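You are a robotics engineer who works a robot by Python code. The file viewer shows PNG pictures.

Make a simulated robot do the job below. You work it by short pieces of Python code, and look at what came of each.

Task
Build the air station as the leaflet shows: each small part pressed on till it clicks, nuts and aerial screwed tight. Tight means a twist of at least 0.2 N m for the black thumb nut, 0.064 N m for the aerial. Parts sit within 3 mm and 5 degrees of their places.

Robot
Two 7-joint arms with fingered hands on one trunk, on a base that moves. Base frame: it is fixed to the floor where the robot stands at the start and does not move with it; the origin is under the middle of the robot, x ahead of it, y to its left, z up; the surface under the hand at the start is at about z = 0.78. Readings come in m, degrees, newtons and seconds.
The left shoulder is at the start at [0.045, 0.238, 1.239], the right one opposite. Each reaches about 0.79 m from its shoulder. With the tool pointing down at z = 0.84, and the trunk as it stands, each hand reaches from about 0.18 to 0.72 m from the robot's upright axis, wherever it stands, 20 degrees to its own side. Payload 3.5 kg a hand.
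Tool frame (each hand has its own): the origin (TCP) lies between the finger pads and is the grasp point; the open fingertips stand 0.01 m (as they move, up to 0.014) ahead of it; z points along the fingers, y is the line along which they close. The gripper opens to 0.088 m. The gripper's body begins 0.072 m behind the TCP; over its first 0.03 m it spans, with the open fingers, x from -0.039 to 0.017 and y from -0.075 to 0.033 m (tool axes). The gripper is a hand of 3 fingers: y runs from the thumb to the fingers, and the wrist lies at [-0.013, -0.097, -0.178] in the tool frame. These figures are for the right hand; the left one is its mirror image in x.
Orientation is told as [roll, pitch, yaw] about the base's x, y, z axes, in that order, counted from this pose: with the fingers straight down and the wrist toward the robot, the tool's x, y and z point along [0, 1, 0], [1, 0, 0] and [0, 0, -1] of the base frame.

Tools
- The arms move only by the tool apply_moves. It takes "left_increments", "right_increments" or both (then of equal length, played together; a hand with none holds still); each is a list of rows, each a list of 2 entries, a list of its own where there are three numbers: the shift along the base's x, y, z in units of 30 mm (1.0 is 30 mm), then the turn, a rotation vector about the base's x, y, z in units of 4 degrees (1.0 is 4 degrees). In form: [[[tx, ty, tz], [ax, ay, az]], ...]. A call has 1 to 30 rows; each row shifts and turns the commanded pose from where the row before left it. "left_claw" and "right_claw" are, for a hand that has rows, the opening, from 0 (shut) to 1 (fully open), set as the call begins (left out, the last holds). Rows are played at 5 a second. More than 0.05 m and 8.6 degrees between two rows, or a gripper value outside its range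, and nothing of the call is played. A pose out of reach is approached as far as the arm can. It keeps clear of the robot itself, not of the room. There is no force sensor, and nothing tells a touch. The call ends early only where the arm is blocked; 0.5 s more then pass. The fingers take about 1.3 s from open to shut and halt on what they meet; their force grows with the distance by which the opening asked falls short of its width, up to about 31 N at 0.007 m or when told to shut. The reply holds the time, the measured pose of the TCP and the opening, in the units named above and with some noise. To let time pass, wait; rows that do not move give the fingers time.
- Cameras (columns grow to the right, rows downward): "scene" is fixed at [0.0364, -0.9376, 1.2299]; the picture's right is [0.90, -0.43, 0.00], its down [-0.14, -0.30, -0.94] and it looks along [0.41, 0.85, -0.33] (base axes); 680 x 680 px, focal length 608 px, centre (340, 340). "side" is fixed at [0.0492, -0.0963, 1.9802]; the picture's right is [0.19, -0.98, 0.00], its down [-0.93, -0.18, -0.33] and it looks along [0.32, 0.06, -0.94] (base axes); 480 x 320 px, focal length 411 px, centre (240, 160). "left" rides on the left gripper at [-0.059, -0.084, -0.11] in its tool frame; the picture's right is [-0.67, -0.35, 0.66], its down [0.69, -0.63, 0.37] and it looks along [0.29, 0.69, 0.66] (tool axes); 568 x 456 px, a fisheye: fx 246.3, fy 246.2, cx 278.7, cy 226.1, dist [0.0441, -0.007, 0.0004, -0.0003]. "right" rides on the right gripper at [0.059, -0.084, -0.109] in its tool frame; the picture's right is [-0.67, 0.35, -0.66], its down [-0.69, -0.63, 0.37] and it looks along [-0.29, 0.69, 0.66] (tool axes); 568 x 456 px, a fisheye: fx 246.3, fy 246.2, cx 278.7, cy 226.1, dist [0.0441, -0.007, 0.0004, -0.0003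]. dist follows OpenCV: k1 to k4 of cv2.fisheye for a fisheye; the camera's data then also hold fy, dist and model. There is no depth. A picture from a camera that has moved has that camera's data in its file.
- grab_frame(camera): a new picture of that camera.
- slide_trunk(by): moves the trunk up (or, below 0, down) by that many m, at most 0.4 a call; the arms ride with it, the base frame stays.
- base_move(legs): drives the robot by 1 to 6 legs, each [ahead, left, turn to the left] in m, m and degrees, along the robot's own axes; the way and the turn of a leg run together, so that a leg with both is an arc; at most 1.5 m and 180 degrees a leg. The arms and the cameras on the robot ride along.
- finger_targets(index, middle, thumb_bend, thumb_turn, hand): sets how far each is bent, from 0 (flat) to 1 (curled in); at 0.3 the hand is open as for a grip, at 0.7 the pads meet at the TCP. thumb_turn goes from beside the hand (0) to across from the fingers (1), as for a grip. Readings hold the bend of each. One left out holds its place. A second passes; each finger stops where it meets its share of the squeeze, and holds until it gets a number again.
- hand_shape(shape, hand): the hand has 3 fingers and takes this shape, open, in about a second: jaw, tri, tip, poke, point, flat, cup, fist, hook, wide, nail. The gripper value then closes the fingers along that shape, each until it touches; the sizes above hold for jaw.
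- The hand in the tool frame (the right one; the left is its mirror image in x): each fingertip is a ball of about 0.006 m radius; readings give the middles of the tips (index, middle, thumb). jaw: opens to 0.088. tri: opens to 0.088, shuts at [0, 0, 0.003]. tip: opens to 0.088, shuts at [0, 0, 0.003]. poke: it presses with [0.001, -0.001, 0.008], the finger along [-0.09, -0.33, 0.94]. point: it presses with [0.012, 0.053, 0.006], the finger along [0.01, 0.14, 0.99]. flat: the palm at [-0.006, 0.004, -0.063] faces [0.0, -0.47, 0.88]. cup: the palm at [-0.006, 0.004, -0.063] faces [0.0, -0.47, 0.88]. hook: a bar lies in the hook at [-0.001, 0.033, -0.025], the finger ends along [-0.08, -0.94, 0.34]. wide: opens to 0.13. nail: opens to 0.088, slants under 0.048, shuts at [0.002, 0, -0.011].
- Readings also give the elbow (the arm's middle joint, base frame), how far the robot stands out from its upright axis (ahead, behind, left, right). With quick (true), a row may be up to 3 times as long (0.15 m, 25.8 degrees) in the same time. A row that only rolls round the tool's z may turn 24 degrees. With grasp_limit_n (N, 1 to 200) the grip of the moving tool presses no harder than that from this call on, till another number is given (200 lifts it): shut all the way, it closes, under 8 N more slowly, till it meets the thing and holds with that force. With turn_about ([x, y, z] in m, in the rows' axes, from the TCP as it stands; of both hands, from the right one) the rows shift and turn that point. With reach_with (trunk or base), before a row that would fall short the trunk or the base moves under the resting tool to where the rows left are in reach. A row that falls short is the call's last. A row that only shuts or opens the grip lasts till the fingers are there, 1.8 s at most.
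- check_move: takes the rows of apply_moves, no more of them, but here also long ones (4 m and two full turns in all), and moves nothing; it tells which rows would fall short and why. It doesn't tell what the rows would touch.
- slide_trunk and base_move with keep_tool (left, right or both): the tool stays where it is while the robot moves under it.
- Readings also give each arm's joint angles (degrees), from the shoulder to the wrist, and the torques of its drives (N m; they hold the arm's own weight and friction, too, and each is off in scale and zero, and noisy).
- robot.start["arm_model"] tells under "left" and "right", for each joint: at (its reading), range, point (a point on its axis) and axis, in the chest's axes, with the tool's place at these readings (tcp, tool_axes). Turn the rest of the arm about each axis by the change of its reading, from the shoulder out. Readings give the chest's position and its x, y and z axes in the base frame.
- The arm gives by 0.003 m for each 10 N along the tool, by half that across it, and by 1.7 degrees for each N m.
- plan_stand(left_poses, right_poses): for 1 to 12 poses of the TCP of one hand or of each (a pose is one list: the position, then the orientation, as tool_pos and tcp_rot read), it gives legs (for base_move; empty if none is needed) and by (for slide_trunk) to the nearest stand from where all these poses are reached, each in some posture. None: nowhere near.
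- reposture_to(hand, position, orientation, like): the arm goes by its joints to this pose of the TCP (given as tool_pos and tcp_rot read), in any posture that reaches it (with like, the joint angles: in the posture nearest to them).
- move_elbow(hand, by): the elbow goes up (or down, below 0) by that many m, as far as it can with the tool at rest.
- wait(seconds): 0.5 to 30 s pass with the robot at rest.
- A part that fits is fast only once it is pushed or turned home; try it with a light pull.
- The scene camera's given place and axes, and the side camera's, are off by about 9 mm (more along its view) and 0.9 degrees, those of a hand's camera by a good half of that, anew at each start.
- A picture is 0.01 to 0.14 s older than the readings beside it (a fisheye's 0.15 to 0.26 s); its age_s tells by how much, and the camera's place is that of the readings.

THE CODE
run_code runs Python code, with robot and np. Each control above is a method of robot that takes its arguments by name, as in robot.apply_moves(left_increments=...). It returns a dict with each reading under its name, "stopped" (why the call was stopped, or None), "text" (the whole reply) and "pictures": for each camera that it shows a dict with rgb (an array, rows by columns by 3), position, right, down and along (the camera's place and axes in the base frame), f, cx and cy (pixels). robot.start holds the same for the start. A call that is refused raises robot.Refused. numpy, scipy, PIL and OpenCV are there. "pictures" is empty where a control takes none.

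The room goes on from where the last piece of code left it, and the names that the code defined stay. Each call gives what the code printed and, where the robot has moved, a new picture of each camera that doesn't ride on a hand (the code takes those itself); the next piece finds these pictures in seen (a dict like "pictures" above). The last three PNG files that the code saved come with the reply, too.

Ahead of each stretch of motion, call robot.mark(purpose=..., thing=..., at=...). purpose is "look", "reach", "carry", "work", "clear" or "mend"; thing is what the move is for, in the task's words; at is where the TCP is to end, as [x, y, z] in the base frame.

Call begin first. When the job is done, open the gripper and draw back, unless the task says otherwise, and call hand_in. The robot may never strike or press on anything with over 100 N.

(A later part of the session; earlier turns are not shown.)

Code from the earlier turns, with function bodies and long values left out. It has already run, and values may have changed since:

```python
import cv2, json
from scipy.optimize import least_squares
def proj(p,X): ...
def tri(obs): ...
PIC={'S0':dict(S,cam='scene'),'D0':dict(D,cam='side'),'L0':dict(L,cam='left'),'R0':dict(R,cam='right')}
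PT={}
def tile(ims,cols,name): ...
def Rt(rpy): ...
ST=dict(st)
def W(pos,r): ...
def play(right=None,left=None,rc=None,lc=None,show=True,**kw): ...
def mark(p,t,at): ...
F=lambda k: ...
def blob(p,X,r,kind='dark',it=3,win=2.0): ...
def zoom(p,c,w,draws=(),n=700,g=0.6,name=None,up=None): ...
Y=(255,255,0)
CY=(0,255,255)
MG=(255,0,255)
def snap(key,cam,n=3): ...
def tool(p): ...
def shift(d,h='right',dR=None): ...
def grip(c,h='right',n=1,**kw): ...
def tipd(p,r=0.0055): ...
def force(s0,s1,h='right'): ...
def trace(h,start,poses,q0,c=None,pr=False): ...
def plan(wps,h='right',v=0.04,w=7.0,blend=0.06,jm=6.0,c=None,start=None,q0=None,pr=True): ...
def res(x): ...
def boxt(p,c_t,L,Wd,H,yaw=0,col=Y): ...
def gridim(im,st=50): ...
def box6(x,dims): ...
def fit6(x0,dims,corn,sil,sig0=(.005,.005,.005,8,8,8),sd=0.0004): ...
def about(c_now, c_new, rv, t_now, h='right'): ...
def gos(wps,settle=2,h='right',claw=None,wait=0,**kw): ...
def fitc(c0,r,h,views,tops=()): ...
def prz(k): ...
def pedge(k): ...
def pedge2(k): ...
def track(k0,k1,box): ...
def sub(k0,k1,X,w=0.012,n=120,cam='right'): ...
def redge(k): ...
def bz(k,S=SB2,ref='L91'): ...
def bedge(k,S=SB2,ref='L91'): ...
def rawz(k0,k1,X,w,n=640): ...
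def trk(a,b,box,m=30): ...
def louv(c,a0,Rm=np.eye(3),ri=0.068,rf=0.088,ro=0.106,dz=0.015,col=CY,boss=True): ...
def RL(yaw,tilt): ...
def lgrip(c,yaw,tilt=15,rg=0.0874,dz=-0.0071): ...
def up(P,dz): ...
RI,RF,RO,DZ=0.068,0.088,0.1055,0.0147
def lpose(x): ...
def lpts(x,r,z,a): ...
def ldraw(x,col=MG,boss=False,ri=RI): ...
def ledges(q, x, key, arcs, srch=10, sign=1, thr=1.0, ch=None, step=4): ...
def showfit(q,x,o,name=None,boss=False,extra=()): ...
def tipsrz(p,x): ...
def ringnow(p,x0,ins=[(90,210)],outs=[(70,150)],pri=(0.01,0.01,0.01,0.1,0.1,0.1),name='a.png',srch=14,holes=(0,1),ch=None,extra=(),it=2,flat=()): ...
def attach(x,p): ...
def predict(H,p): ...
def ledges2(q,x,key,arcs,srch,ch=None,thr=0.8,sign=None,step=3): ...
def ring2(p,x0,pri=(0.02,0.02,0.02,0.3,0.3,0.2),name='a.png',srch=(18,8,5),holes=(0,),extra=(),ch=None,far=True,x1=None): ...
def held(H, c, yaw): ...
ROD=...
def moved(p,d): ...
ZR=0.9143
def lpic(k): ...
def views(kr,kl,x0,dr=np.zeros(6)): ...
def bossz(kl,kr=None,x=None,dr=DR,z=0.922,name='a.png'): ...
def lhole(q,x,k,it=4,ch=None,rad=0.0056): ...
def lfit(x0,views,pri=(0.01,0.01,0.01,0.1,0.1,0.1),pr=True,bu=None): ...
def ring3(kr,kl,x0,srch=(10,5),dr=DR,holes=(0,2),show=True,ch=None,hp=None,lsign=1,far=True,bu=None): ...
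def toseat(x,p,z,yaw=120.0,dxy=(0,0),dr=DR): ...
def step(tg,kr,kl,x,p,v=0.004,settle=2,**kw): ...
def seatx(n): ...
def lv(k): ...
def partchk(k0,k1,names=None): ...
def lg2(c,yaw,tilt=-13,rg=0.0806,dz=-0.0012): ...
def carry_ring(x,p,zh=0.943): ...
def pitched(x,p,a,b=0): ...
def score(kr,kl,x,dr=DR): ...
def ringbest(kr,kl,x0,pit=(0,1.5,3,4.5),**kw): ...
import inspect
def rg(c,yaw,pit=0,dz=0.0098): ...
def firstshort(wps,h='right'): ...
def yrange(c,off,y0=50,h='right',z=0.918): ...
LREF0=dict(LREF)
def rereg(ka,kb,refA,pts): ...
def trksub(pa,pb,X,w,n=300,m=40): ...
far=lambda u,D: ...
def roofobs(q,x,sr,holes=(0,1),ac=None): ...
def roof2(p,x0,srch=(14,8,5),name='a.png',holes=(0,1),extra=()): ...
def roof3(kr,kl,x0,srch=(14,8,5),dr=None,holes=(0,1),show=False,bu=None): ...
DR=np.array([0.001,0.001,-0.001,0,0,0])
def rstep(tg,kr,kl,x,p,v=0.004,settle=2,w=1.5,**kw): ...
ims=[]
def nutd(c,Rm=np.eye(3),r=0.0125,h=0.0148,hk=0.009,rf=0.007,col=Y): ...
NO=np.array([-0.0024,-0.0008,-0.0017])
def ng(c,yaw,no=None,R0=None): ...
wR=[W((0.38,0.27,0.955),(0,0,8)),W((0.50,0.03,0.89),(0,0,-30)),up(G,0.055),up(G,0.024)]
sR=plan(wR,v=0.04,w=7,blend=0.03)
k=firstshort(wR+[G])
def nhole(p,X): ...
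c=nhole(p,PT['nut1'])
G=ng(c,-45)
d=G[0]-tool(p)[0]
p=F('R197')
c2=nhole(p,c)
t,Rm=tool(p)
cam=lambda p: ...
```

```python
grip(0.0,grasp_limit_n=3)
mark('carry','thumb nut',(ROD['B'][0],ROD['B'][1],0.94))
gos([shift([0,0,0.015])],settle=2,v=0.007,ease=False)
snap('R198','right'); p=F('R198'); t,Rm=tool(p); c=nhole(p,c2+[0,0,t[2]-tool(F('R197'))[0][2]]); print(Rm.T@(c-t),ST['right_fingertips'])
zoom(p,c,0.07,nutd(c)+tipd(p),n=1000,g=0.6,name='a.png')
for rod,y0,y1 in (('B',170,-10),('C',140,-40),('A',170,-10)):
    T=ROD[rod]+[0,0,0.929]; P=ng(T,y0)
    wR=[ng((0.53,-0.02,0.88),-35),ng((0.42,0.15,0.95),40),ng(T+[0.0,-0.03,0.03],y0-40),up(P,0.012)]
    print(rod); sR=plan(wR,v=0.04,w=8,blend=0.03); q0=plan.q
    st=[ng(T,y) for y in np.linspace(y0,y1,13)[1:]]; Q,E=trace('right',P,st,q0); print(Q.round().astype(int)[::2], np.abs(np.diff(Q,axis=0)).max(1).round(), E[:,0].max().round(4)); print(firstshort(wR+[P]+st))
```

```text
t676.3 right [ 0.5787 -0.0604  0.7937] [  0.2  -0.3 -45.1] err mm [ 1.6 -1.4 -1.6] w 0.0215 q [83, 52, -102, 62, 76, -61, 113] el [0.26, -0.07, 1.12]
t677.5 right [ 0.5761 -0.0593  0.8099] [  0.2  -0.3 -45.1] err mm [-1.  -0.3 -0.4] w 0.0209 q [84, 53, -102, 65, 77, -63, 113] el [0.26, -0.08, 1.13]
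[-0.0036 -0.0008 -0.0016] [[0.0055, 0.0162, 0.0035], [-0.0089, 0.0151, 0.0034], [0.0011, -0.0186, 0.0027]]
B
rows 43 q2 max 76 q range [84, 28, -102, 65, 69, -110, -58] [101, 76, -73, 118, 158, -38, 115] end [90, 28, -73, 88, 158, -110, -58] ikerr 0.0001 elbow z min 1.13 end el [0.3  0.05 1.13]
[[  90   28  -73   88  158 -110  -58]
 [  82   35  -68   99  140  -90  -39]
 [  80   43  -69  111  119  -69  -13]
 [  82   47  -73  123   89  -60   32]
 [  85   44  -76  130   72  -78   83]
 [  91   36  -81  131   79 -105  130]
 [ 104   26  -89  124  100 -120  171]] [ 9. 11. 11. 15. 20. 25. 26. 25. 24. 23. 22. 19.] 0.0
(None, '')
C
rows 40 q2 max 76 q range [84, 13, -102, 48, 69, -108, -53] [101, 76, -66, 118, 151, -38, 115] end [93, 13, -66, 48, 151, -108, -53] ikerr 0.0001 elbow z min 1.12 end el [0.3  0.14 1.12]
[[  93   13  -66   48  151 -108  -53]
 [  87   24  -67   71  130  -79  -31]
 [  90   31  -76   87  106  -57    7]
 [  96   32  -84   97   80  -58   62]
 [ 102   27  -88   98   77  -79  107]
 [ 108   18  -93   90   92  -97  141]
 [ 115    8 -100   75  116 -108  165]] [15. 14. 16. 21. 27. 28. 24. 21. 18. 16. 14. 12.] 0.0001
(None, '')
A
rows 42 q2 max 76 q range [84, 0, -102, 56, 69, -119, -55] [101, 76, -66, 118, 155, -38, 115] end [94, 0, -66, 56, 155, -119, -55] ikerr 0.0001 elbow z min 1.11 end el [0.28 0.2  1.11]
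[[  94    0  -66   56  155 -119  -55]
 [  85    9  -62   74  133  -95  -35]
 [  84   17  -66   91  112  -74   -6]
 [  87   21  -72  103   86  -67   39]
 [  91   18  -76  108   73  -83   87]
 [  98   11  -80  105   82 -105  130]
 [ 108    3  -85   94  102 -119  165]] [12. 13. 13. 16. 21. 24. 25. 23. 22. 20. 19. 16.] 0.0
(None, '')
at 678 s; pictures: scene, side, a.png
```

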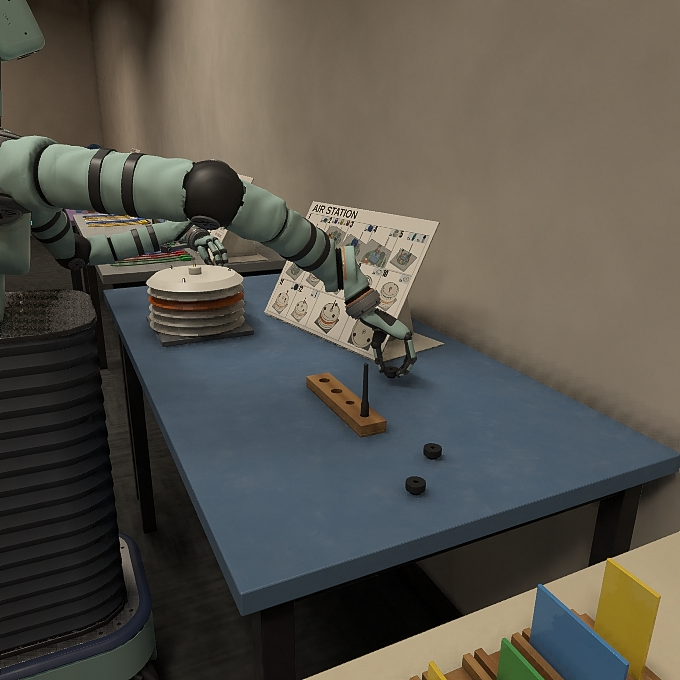

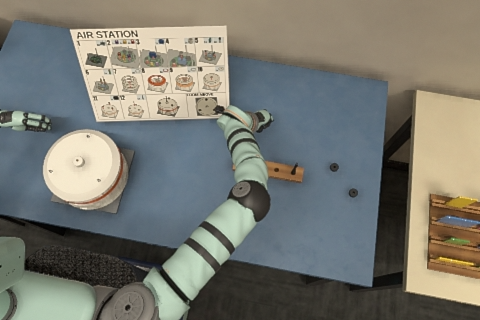

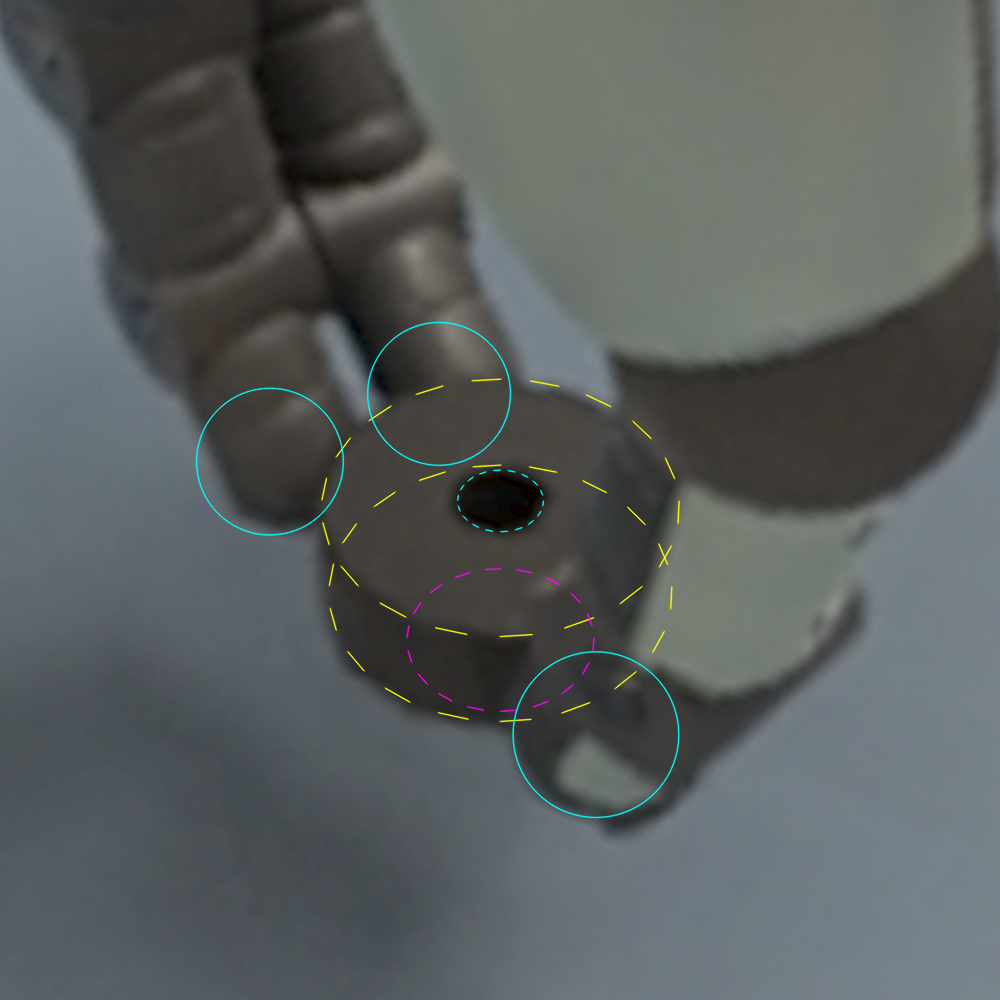

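```python
NO=np.array([-0.003,-0.0008,-0.0016]); HN=0.0148
T=ROD['B']+[0,0,ZR+HN]-DR[:3]; P=ng(T,160)
wR=[ng((0.54,-0.03,0.87),-35),ng((0.42,0.14,0.95),45),ng(T+[0.005,-0.035,0.03],135),up(P,0.010)]
sR=plan(wR,v=0.04,w=8,blend=0.03,jm=7.5); k=firstshort(wR); print(k)
if k[0] is None:
    mark('carry','thumb nut',P[0]); t0=ST['time']
    play(right=sR+[sR[-1]]*2); print(ST['time']-t0); snap('R199','right'); snap('L147','left'); p=moved(F('R199'),DR); t,Rm=tool(F('R199')); c=t+DR[:3]+Rm@NO
    d=nutd(c,Rm*[1,-1,-1])+[('circ',ROD['B']+[0,0,ZR],0.0025,Y),('circ',ROD['B']+[0,0,0.907],0.0025,Y),('line',np.array([ROD['B']+[0,0,0.9],ROD['B']+[0,0,0.95]]),CY)]
    tile([zoom(pp,ROD['B']+[0,0,0.925],0.06,dd,n=750,g=0.6)['im'] for pp in (p,lpic('L147')) for dd in (d,())],2,'a.png')
```

```text
rows 34 q2 max 77 q range [84, 32, -102, 65, 69, -100, -55] [100, 77, -75, 116, 154, -37, 113] end [90, 32, -75, 92, 154, -100, -55] ikerr 0.0001 elbow z min 1.13 end el [0.3  0.04 1.13]
(None, '')
t686.2 right [0.2931 0.3296 0.938 ] [  0.1  -0.1 159.7] err mm [-1.4  0.8 -0.5] w 0.0193 q [96, 33, -82, 92, 157, -93, -61] el [0.3, 0.04, 1.16]
8.700000000000045
at 686 s; pictures: scene, side, a.png
```

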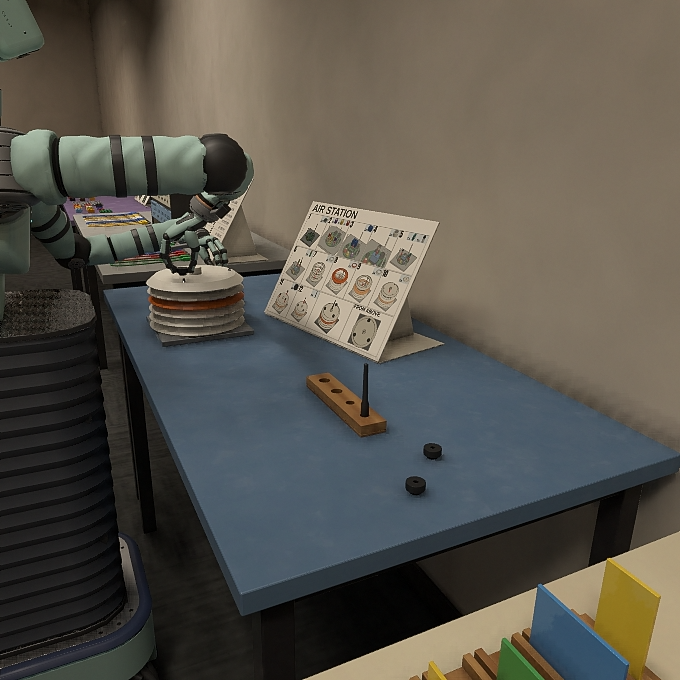

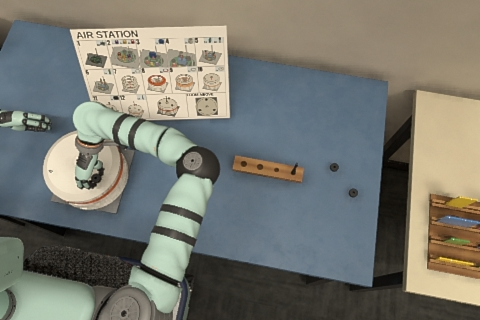

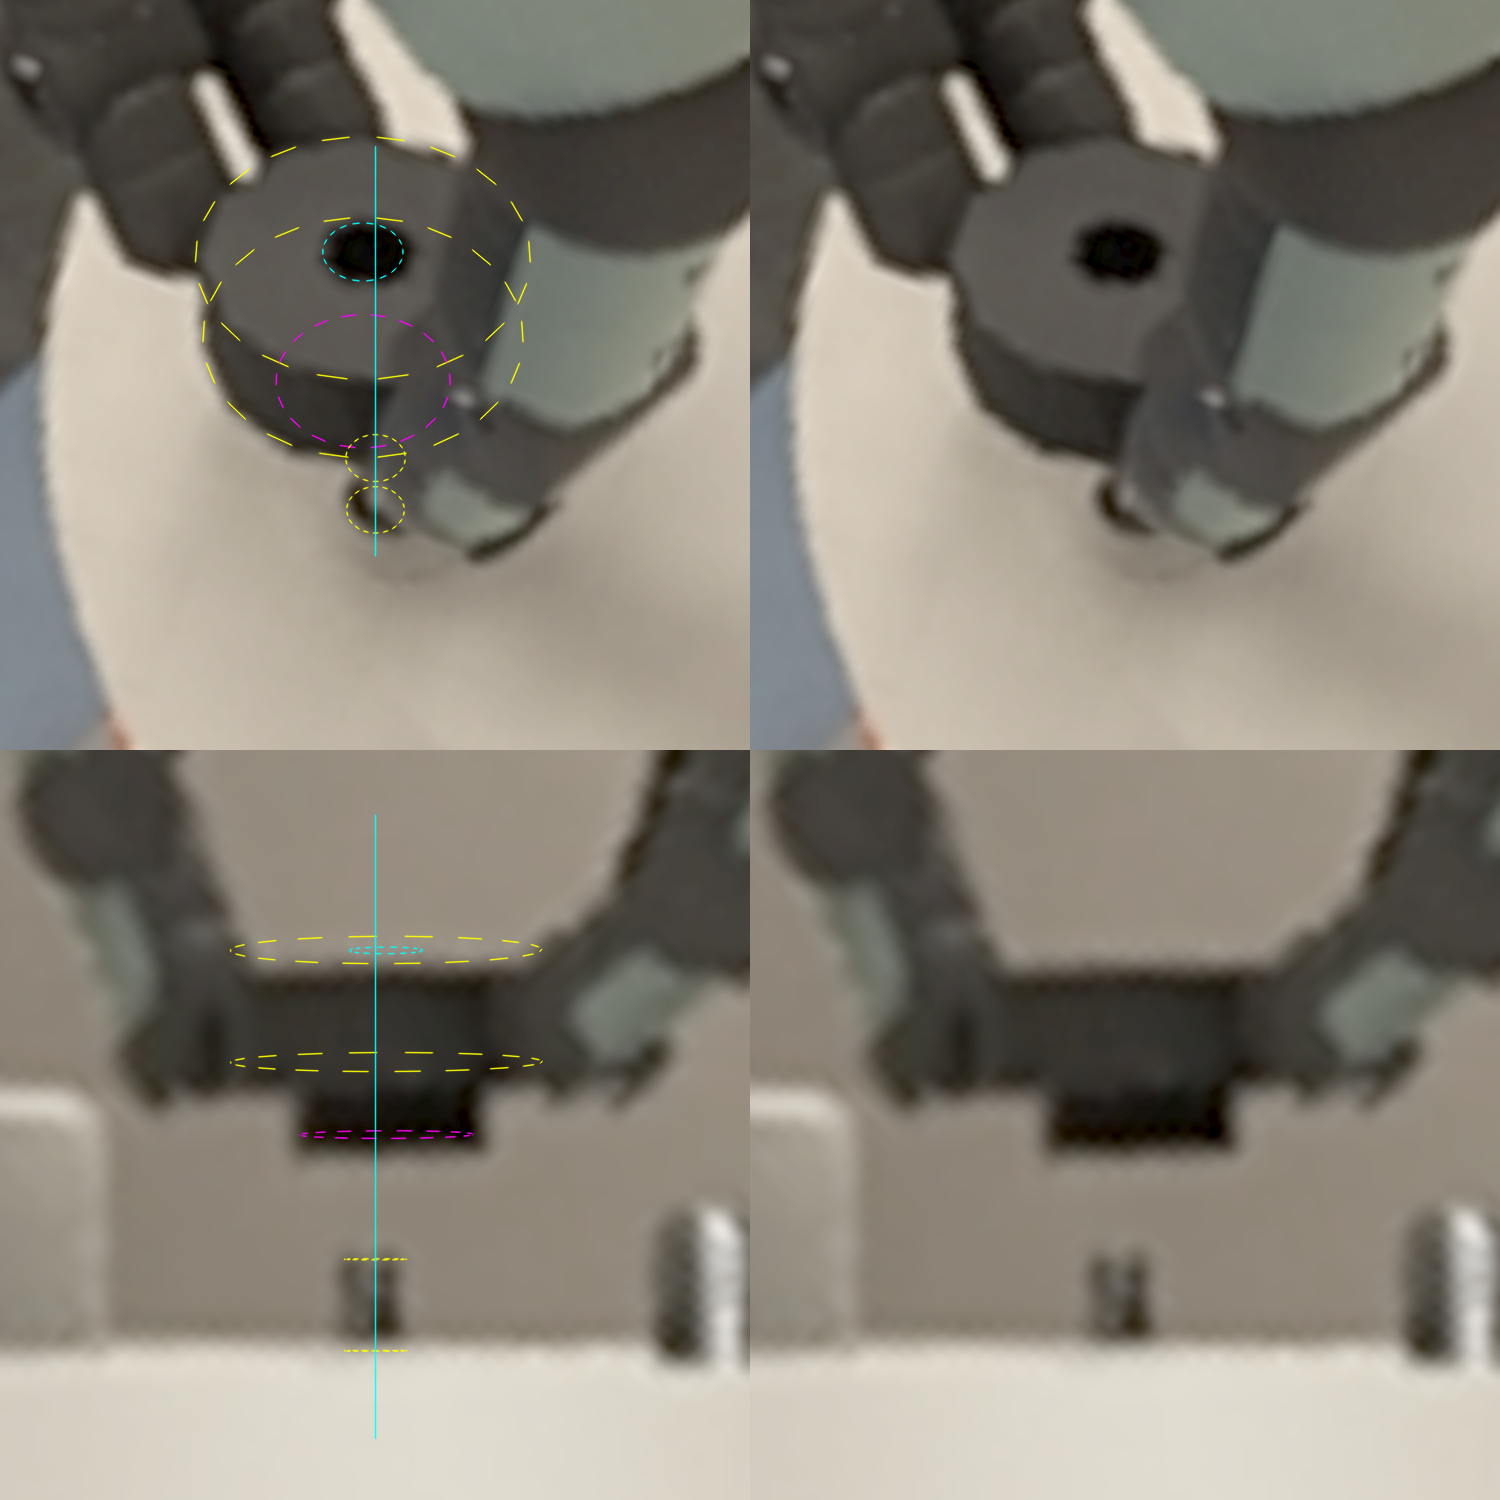

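```python
STUD=np.array([0.3367,0.3987,0.9235])
p=F('R199'); print(p['position'])
def rodd(k,col=Y): return [('circ',ROD[k]+[0,0,ZR],0.0025,col),('circ',ROD[k]+[0,0,0.907],0.0025,col),('circ',ROD[k]+[0.0005,-0.0012,0.907],0.0039,MG)]
def studd(): return [('circ',STUD,0.003,Y),('circ',STUD+[0,0,0.0055],0.003,Y),('circ',STUD,0.014,MG),('circ',STUD-[0,0,0.0165],0.014,MG)]
ims=[]
for pp in (moved(p,np.array([0.001,0.001,-0.003,0,0,0])),moved(F('R195'),DR)):
    ims+=[zoom(pp,ROD[k]+[0,0,0.911],0.025,rodd(k),n=500,g=0.8)['im'] for k in 'BA']+[zoom(pp,STUD,0.04,studd(),n=500,g=0.8)['im']]
ims+=[zoom(lpic('L147'),ROD[k]+[0,0,0.911],0.025,rodd(k),n=500,g=0.8)['im'] for k in 'BA']+[zoom(lpic('L147'),STUD,0.04,studd(),n=500,g=0.8)['im']]
tile(ims,3,'a.png'); zoom(p,ROD['B']+[0,0.02,0.91],0.3,(),n=1200,g=0.8,name='b.png');
```

```text
[0.3556 0.2454 1.0491]
at 686 s; pictures: a.png, b.png
```

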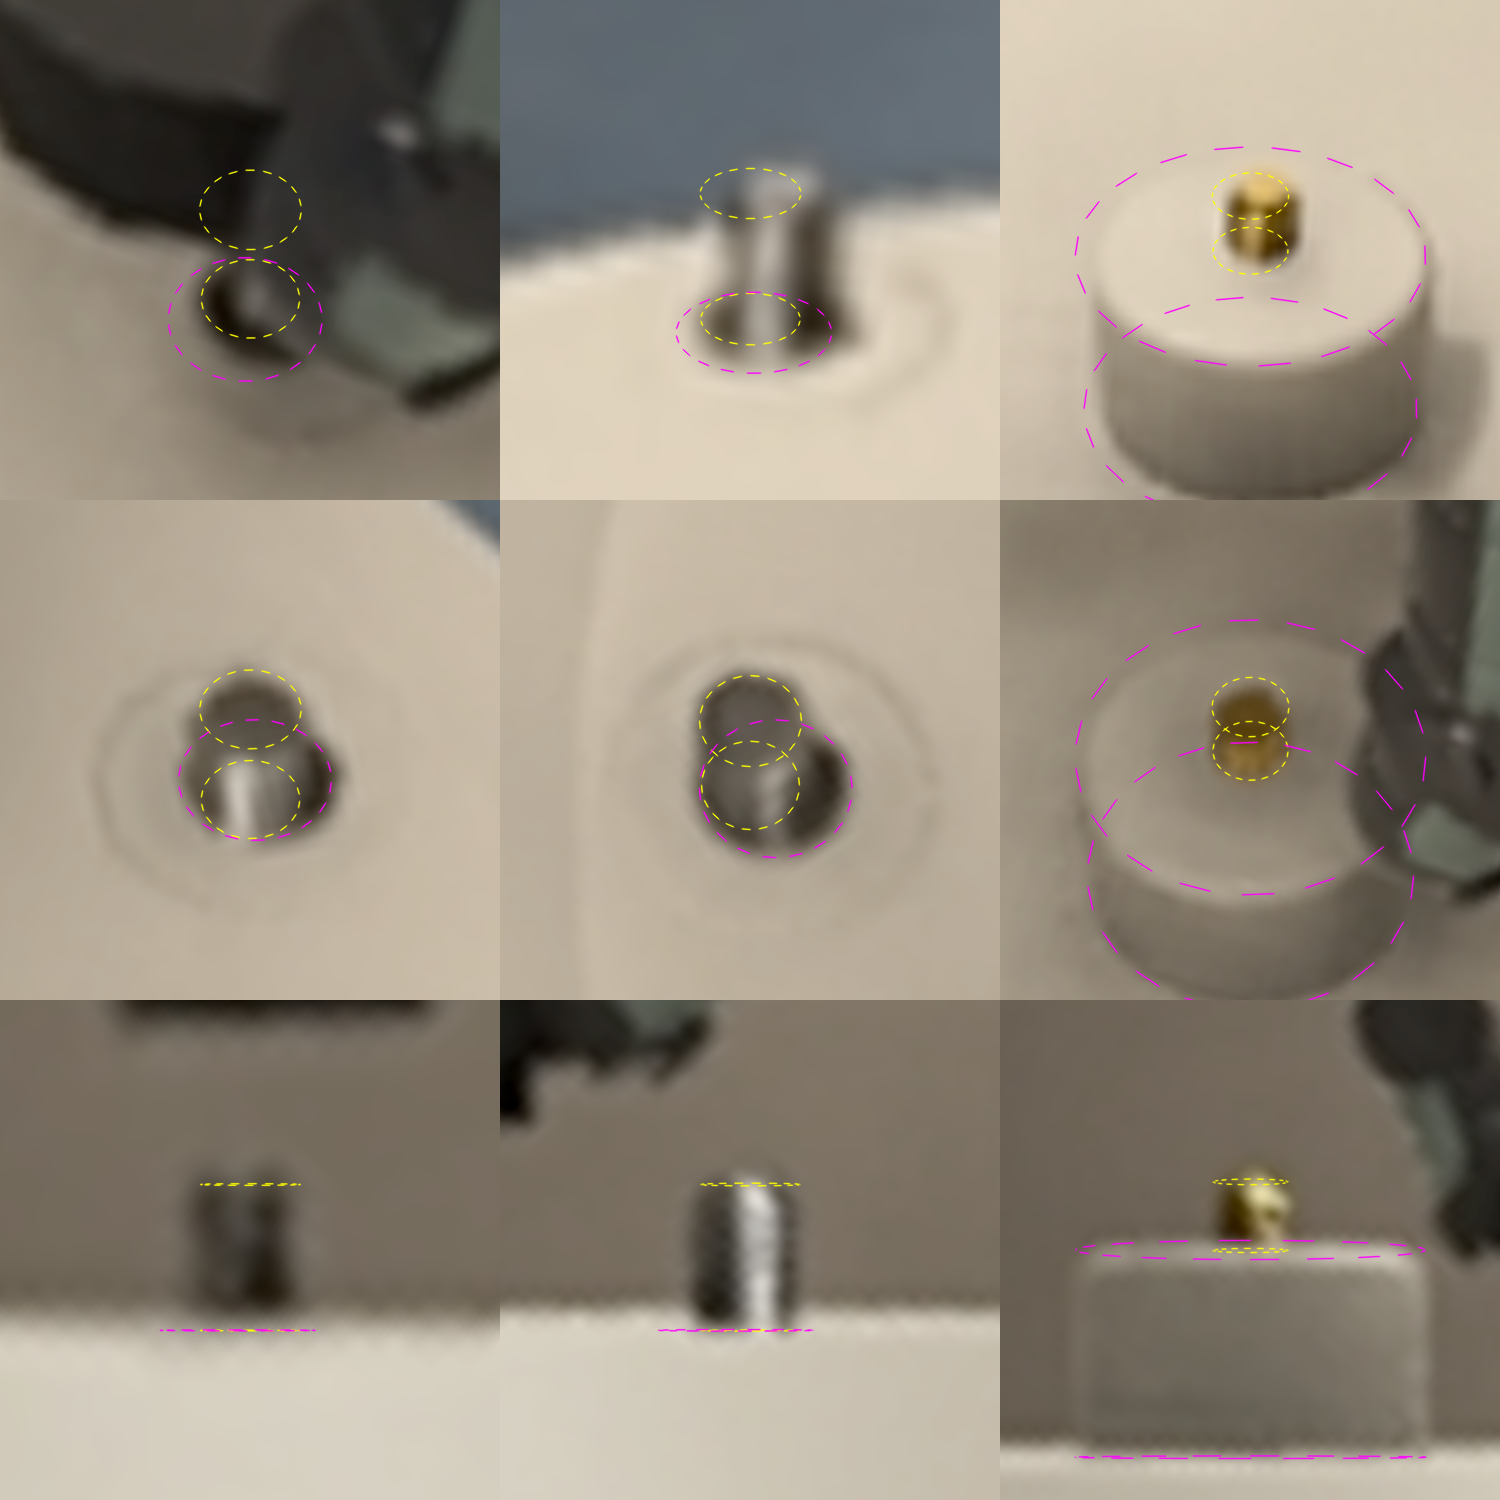

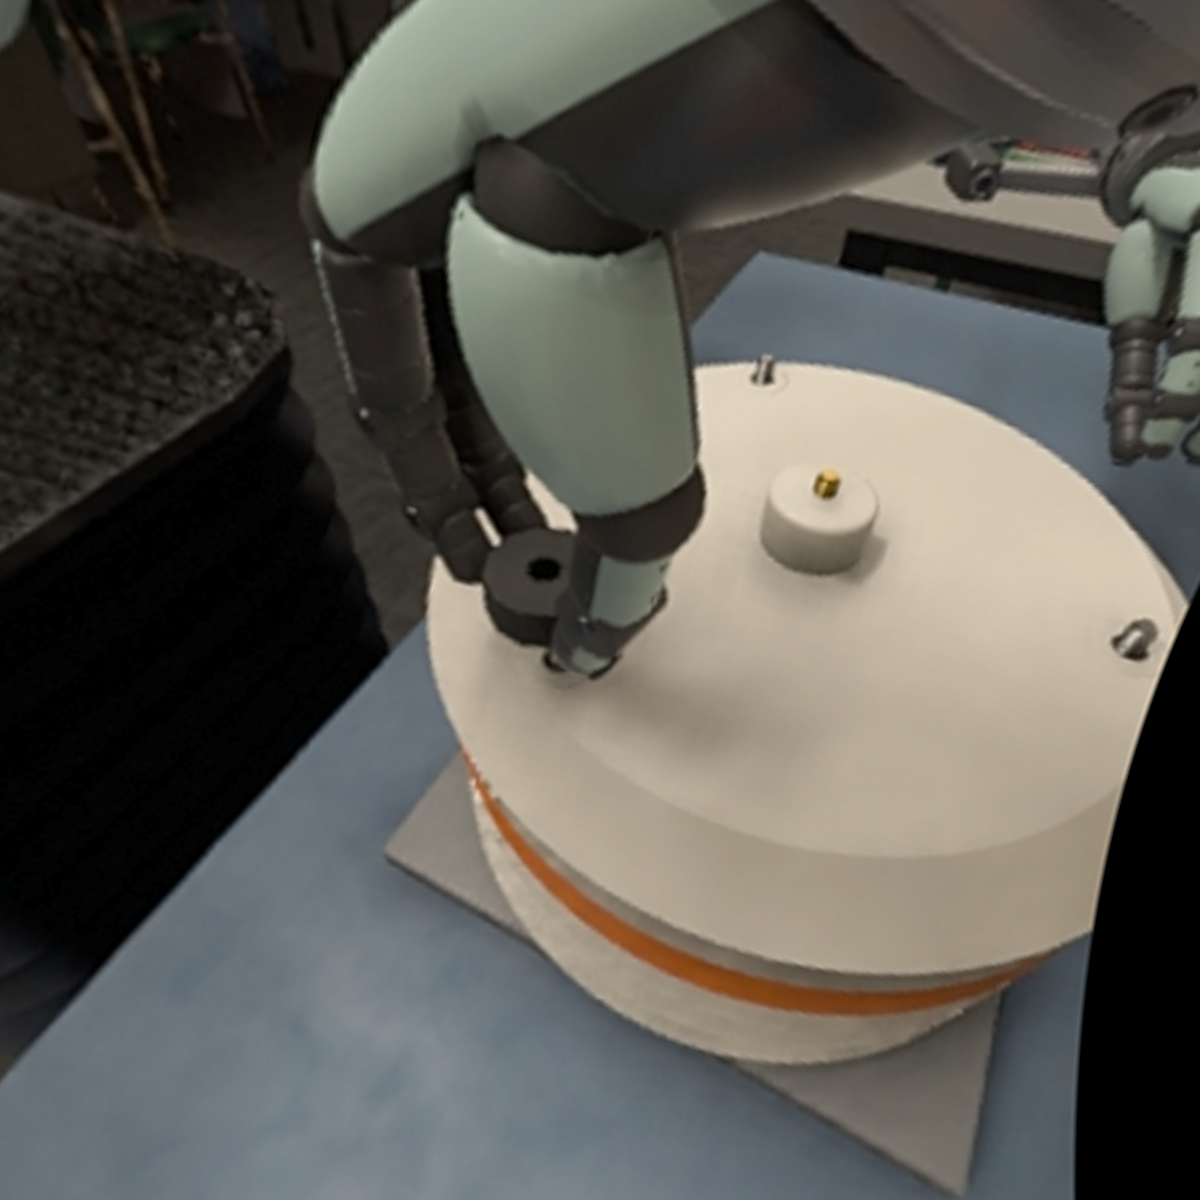

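```python
XR=np.array([0.3367,0.3987,0.9071,0,0,np.radians(120.12)])
def regroof(p,d0=(0.0005,0.0007,-0.002),stud=True,show=None):
    d=np.r_[d0,0,0,0].astype(float); A=np.radians(np.arange(0,360,0.5))
    def dist(U,pts):
        D=np.linalg.norm(U[None]-pts[:,None],axis=2); j=D.argmin(1); t=U[(j+1)%len(U)]-U[j-1]; t/=np.linalg.norm(t,axis=1)[:,None]; e=pts-U[j]; return e[:,0]*t[:,1]-e[:,1]*t[:,0]
    t0=tool(p)[0]
    for sr in (18,8,5):
        pm=moved(p,d); q=zoom(pm,0.5*XR[:3]+0.5*np.r_[t0[:2],0.907],0.36,(),n=1400,g=0.8); c,Rr_=lpose(XR); v=Rr_.T@(q['position']-c); a=np.degrees(np.arctan2(v[1],v[0]))
        o={'out':ledges2(q,XR,'out',[(a-100,a+100)],sr,step=3,thr=1.0),'flat':np.vstack([ledges2(q,XR,'flat',[(a-70,a+70)],sr,step=3,thr=0.35),ledges2(q,XR,'flat',[(a+150,a+210)],sr,step=3,thr=1.5)])}
        g=q['rgb'].astype(float).mean(2)
        for k in o:   # keep only points with roof-white beside them
            o[k]=np.array([u for u in o[k] if g[max(int(u[1])-9,0):int(u[1])+10,max(int(u[0])-9,0):int(u[0])+10].max()>140 and g[max(int(u[1])-9,0):int(u[1])+10,max(int(u[0])-9,0):int(u[0])+10].min()>12]).reshape(-1,2)
        def res_(e):
            qq=dict(q); qq['position']=q['position']+e; r_=[]
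            for key,(r,z) in {'flat':(RF,0),'out':(RO,-DZ)}.items():
                if len(o[key]): r_+=list(dist(proj(qq,lpts(XR,r,z,A)),o[key]))
            return np.array(r_+list((d[:3]+e-np.array(d0))/0.003))
        s=least_squares(res_,np.zeros(3),x_scale=0.001,loss='cauchy',f_scale=1.0); d[:3]+=s.x
    if show: showfit(q,XR,o,show)
    print('reg mm',(d[:3]*1000).round(1),'n',len(s.fun),'med %.2f'%np.median(abs(s.fun)),end=' | ')
    return d
for k in ('R195','R199'): d=regroof(F(k),show='b.png')
pp=moved(F('R199'),d); ims=[zoom(pp,ROD[k]+[0,0,0.911],0.025,rodd(k),n=500,g=0.8)['im'] for k in 'BAC']+[zoom(pp,STUD,0.04,studd(),n=500,g=0.8)['im']]; tile(ims,2,'a.png')
c=nhole(pp,ROD['B']+[0,0,0.9365]); print(c,(c-ROD['B'])[:2]*1000)
```

```text
reg mm [ 1.   1.  -0.9] n 116 med 0.66 | reg mm [ 0.  -1.2 -2.4] n 91 med 0.65 | [0.2953 0.3309 0.9365] [-2.0289 -1.4349]
at 686 s; pictures: b.png, a.png
```

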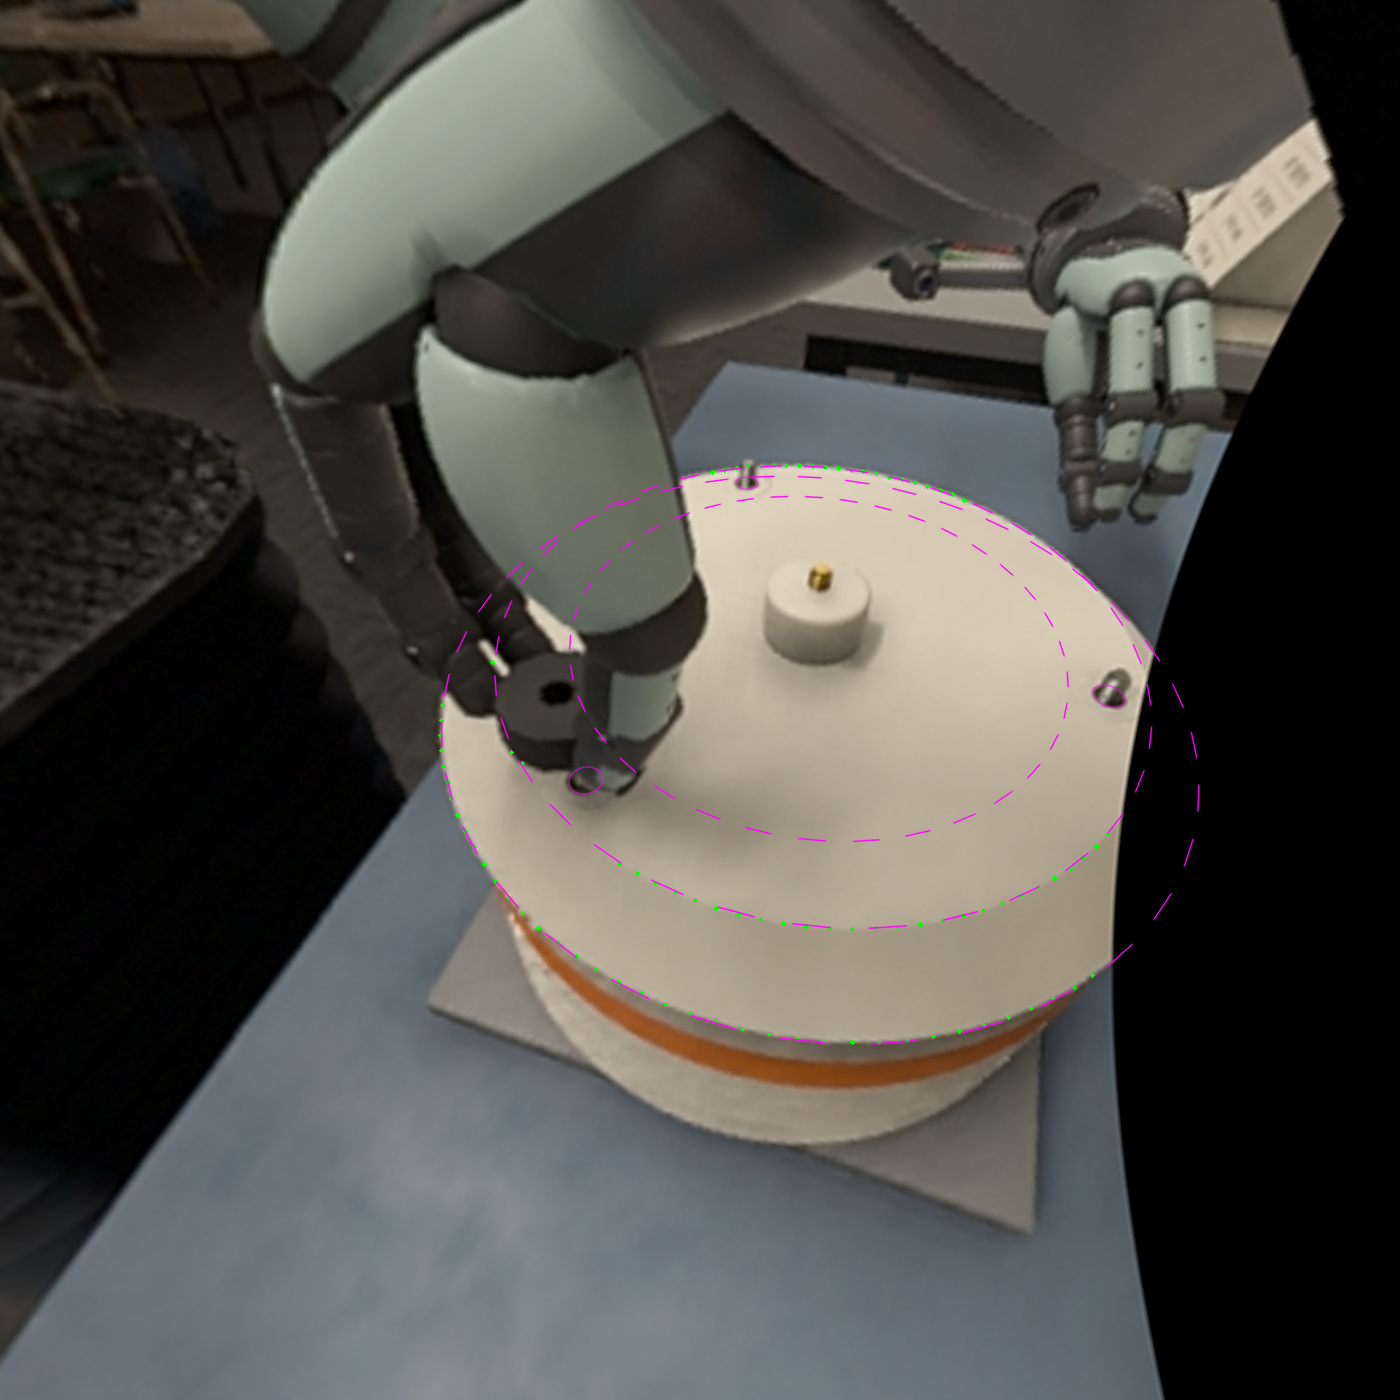

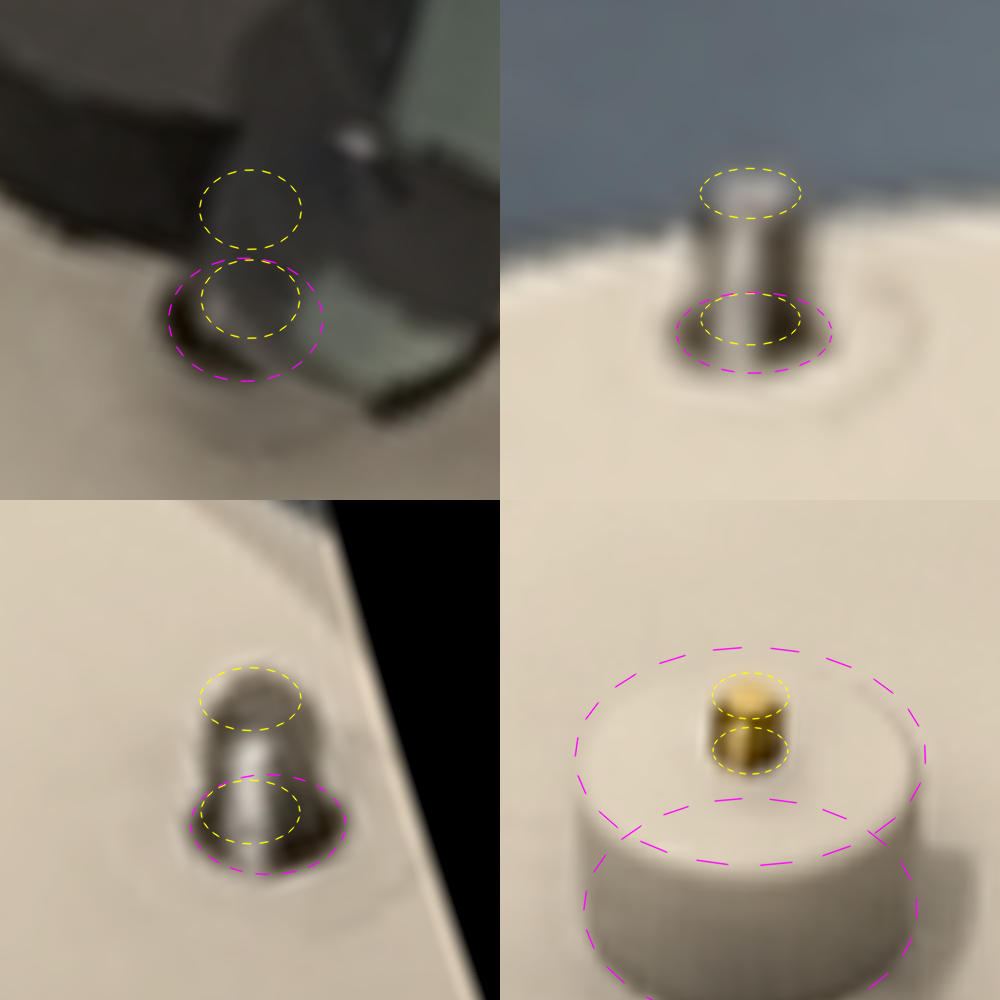

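```python
HN=0.0141
def footL(kl,rod,z0,pr=True):
    # foot centre offset (mm, + = toward +x side i.e. picture left) and heights from the left camera
    X=ROD[rod]+[0,0,z0]; q=zoom(lpic(kl),X,0.04,(),n=500,g=1.0); return q
def nutnow(rod,kr,kl,ztop,name='a.png',d0=(0.0005,0,-0.002),take=True):
    if take: snap(kr,'right'); snap(kl,'left')
    p=F(kr); d=regroof(p,d0); pp=moved(p,d); t,Rm=tool(p)
    c=t+d[:3]+Rm@NO if ztop is None else np.r_[(t+d[:3]+Rm@NO)[:2],ztop]; c=nhole(pp,c); e=(c-ROD[rod])[:2]
    print('nut-rod mm',(e*1000).round(1),'z %.4f'%c[2],'in tool',(Rm.T@(c-t-d[:3])*1000).round(1))
    dr_=nutd(c,np.eye(3),h=HN,rf=0.0076)+[('line',np.array([ROD[rod]+[0,0,0.9],ROD[rod]+[0,0,0.906]]),CY)]
    if name:
        ql=zoom(lpic(kl),ROD[rod]+[0,0,0.92],0.05,(),n=625,g=0.6); im=ql['rgb'].copy()
        for z in np.arange(0.908,0.9401,0.002):
            u=proj(ql,ROD[rod]+[0,0,z]); v=int(round(u[1])); big=round(z*1000)%10==0; cv2.line(im,(0,v),(25 if big else 12,v),Y,1)
            if big: cv2.putText(im,'%.3f'%z,(28,v+4),0,0.45,Y,1)
        tile([zoom(pp,ROD[rod]+[0,0,0.92],0.05,dr_,n=625,g=0.6)['im'],im],2,name)
    return c,d,p
gos([shift([0.0019,0.0014,-0.002]),shift([0.0019,0.0014,-0.0062])],settle=2,v=0.003,ease=False,blend=0.0005)
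c,d,p=nutnow('B','R200','L148',None)
```

```text
t687.3 right [0.2963 0.3302 0.93  ] [  0.1  -0.1 159.6] err mm [-0.1 -0.  -2.3] w 0.0193 q [95, 33, -82, 91, 156, -93, -62] el [0.3, 0.04, 1.16]
reg mm [ 0.5 -1.5 -1.4] n 91 med 0.70 | nut-rod mm [ 1.1 -1.4] z 0.9310 in tool [-3.6 -1.1 -1.6]
at 687 s; pictures: scene, side, a.png
```

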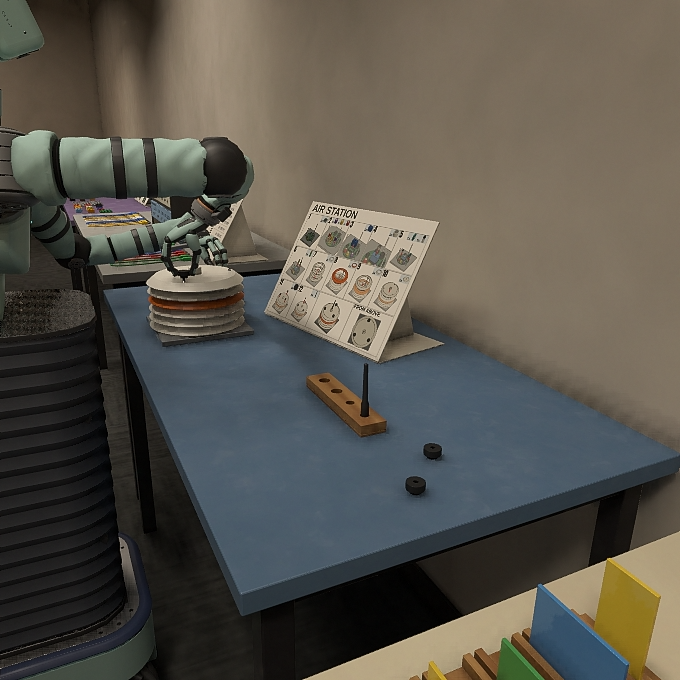

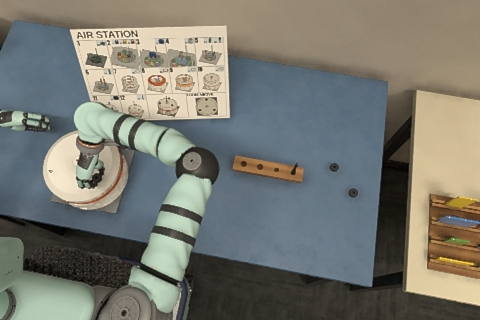

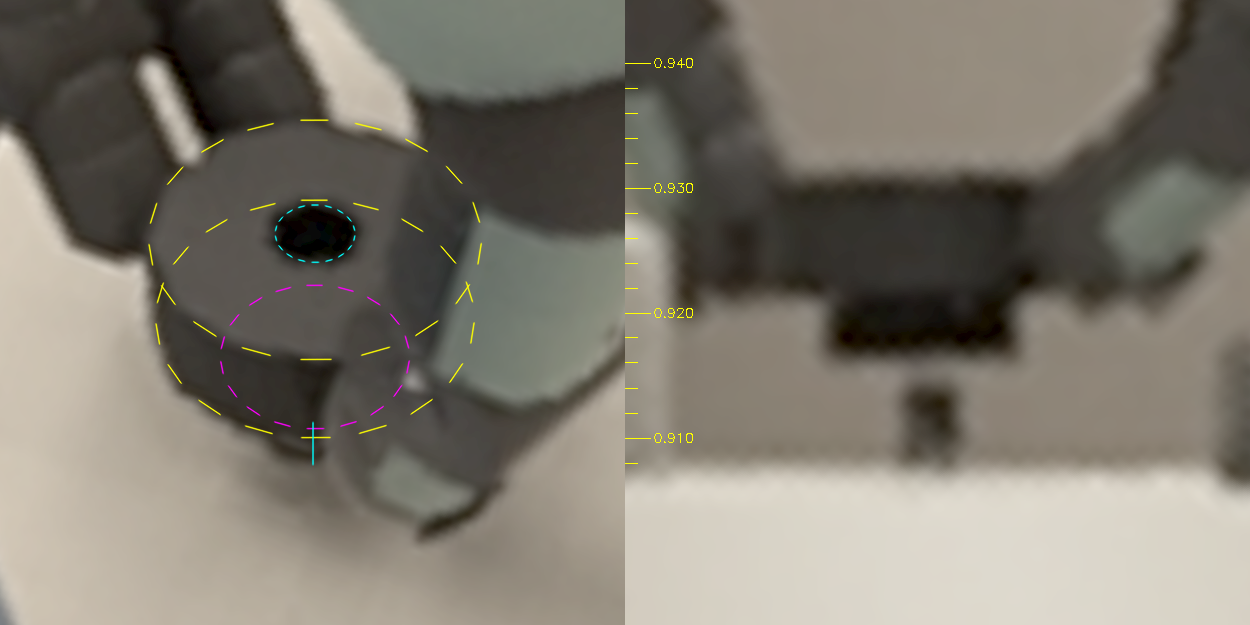

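```python
s0=dict(ST); gos([shift([-0.0005,0.0010,-0.0008]),shift([-0.0005,0.0010,-0.0042])],settle=2,v=0.002,ease=False,blend=0.0003); print(force(s0,ST).round(1))
c,d,p=nutnow('B','R201','L149',None)
```

```text
t688.4 right [0.295  0.3308 0.928 ] [  0.1  -0.1 159.6] err mm [-0.9 -0.4 -0.1] w 0.0195 q [95, 32, -82, 91, 156, -92, -62] el [0.3, 0.04, 1.16]
[ 1.  -0.9  1. ]
reg mm [ 1.5 -1.3 -1.9] n 90 med 0.73 | nut-rod mm [0.5 0. ] z 0.9281 in tool [-3.6 -1.1 -1.6]
at 688 s; pictures: scene, side, a.png
```

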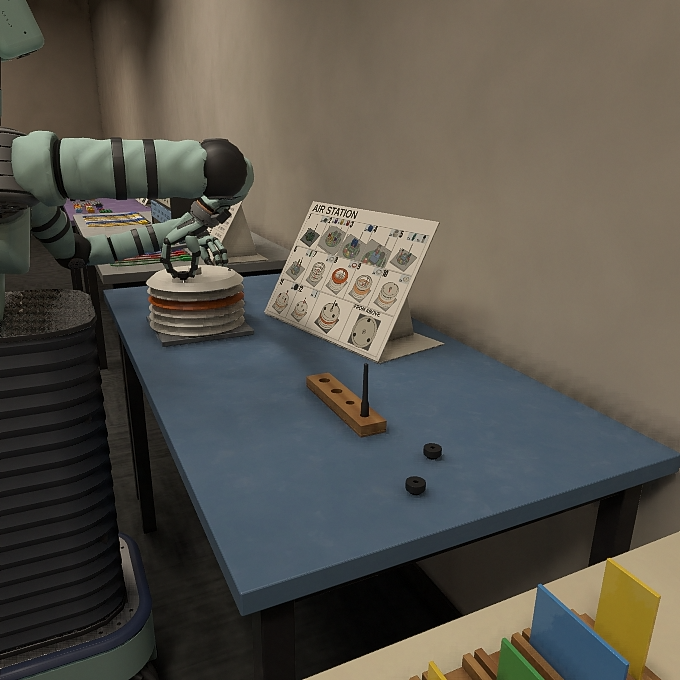

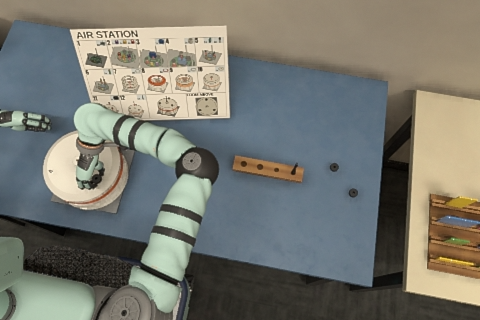

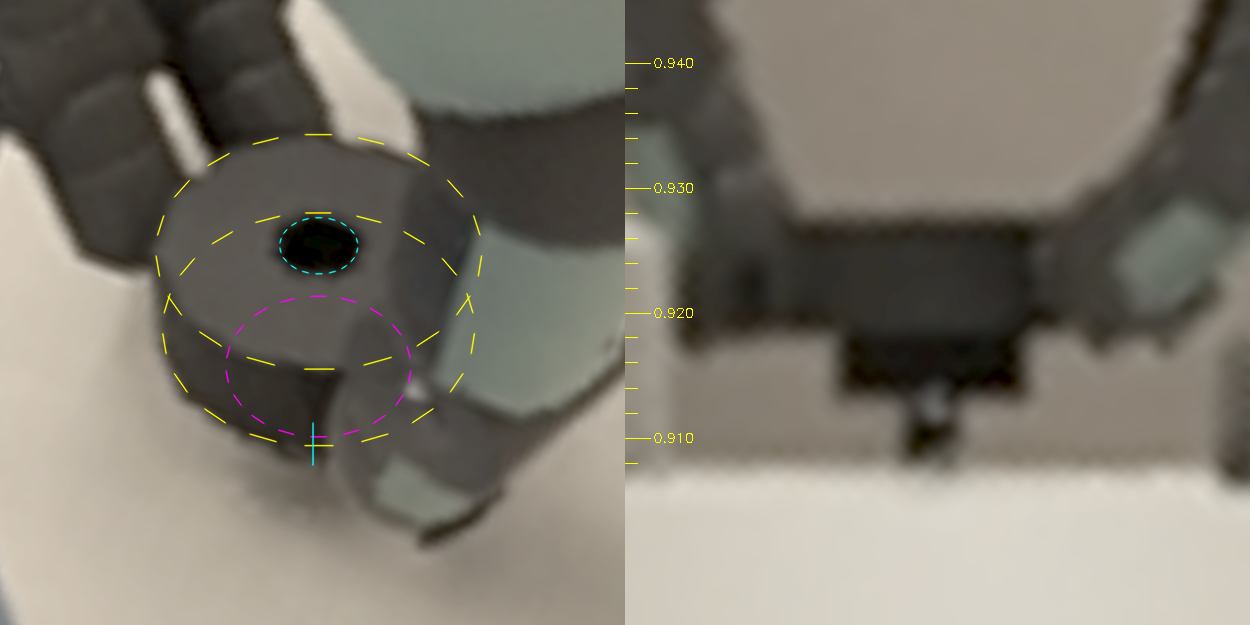

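```python
s0=dict(ST); gos([shift([0,0,-0.002])],settle=2,v=0.001,ease=False); print(force(s0,ST).round(1))
c,d,p=nutnow('B','R202','L150',None)
```

```text
t689.3 right [0.295  0.3301 0.9247] [  0.1  -0.1 159.6] err mm [-0.9 -1.1 -1.4] w 0.0196 q [95, 32, -82, 91, 156, -92, -62] el [0.3, 0.04, 1.15]
[-0.2 -0.9  0.7]
reg mm [ 1.  -1.6 -0.7] n 91 med 0.81 | nut-rod mm [ 0.3 -0.4] z 0.9260 in tool [-3.5 -1.  -1.6]
at 689 s; pictures: scene, side, a.png
```

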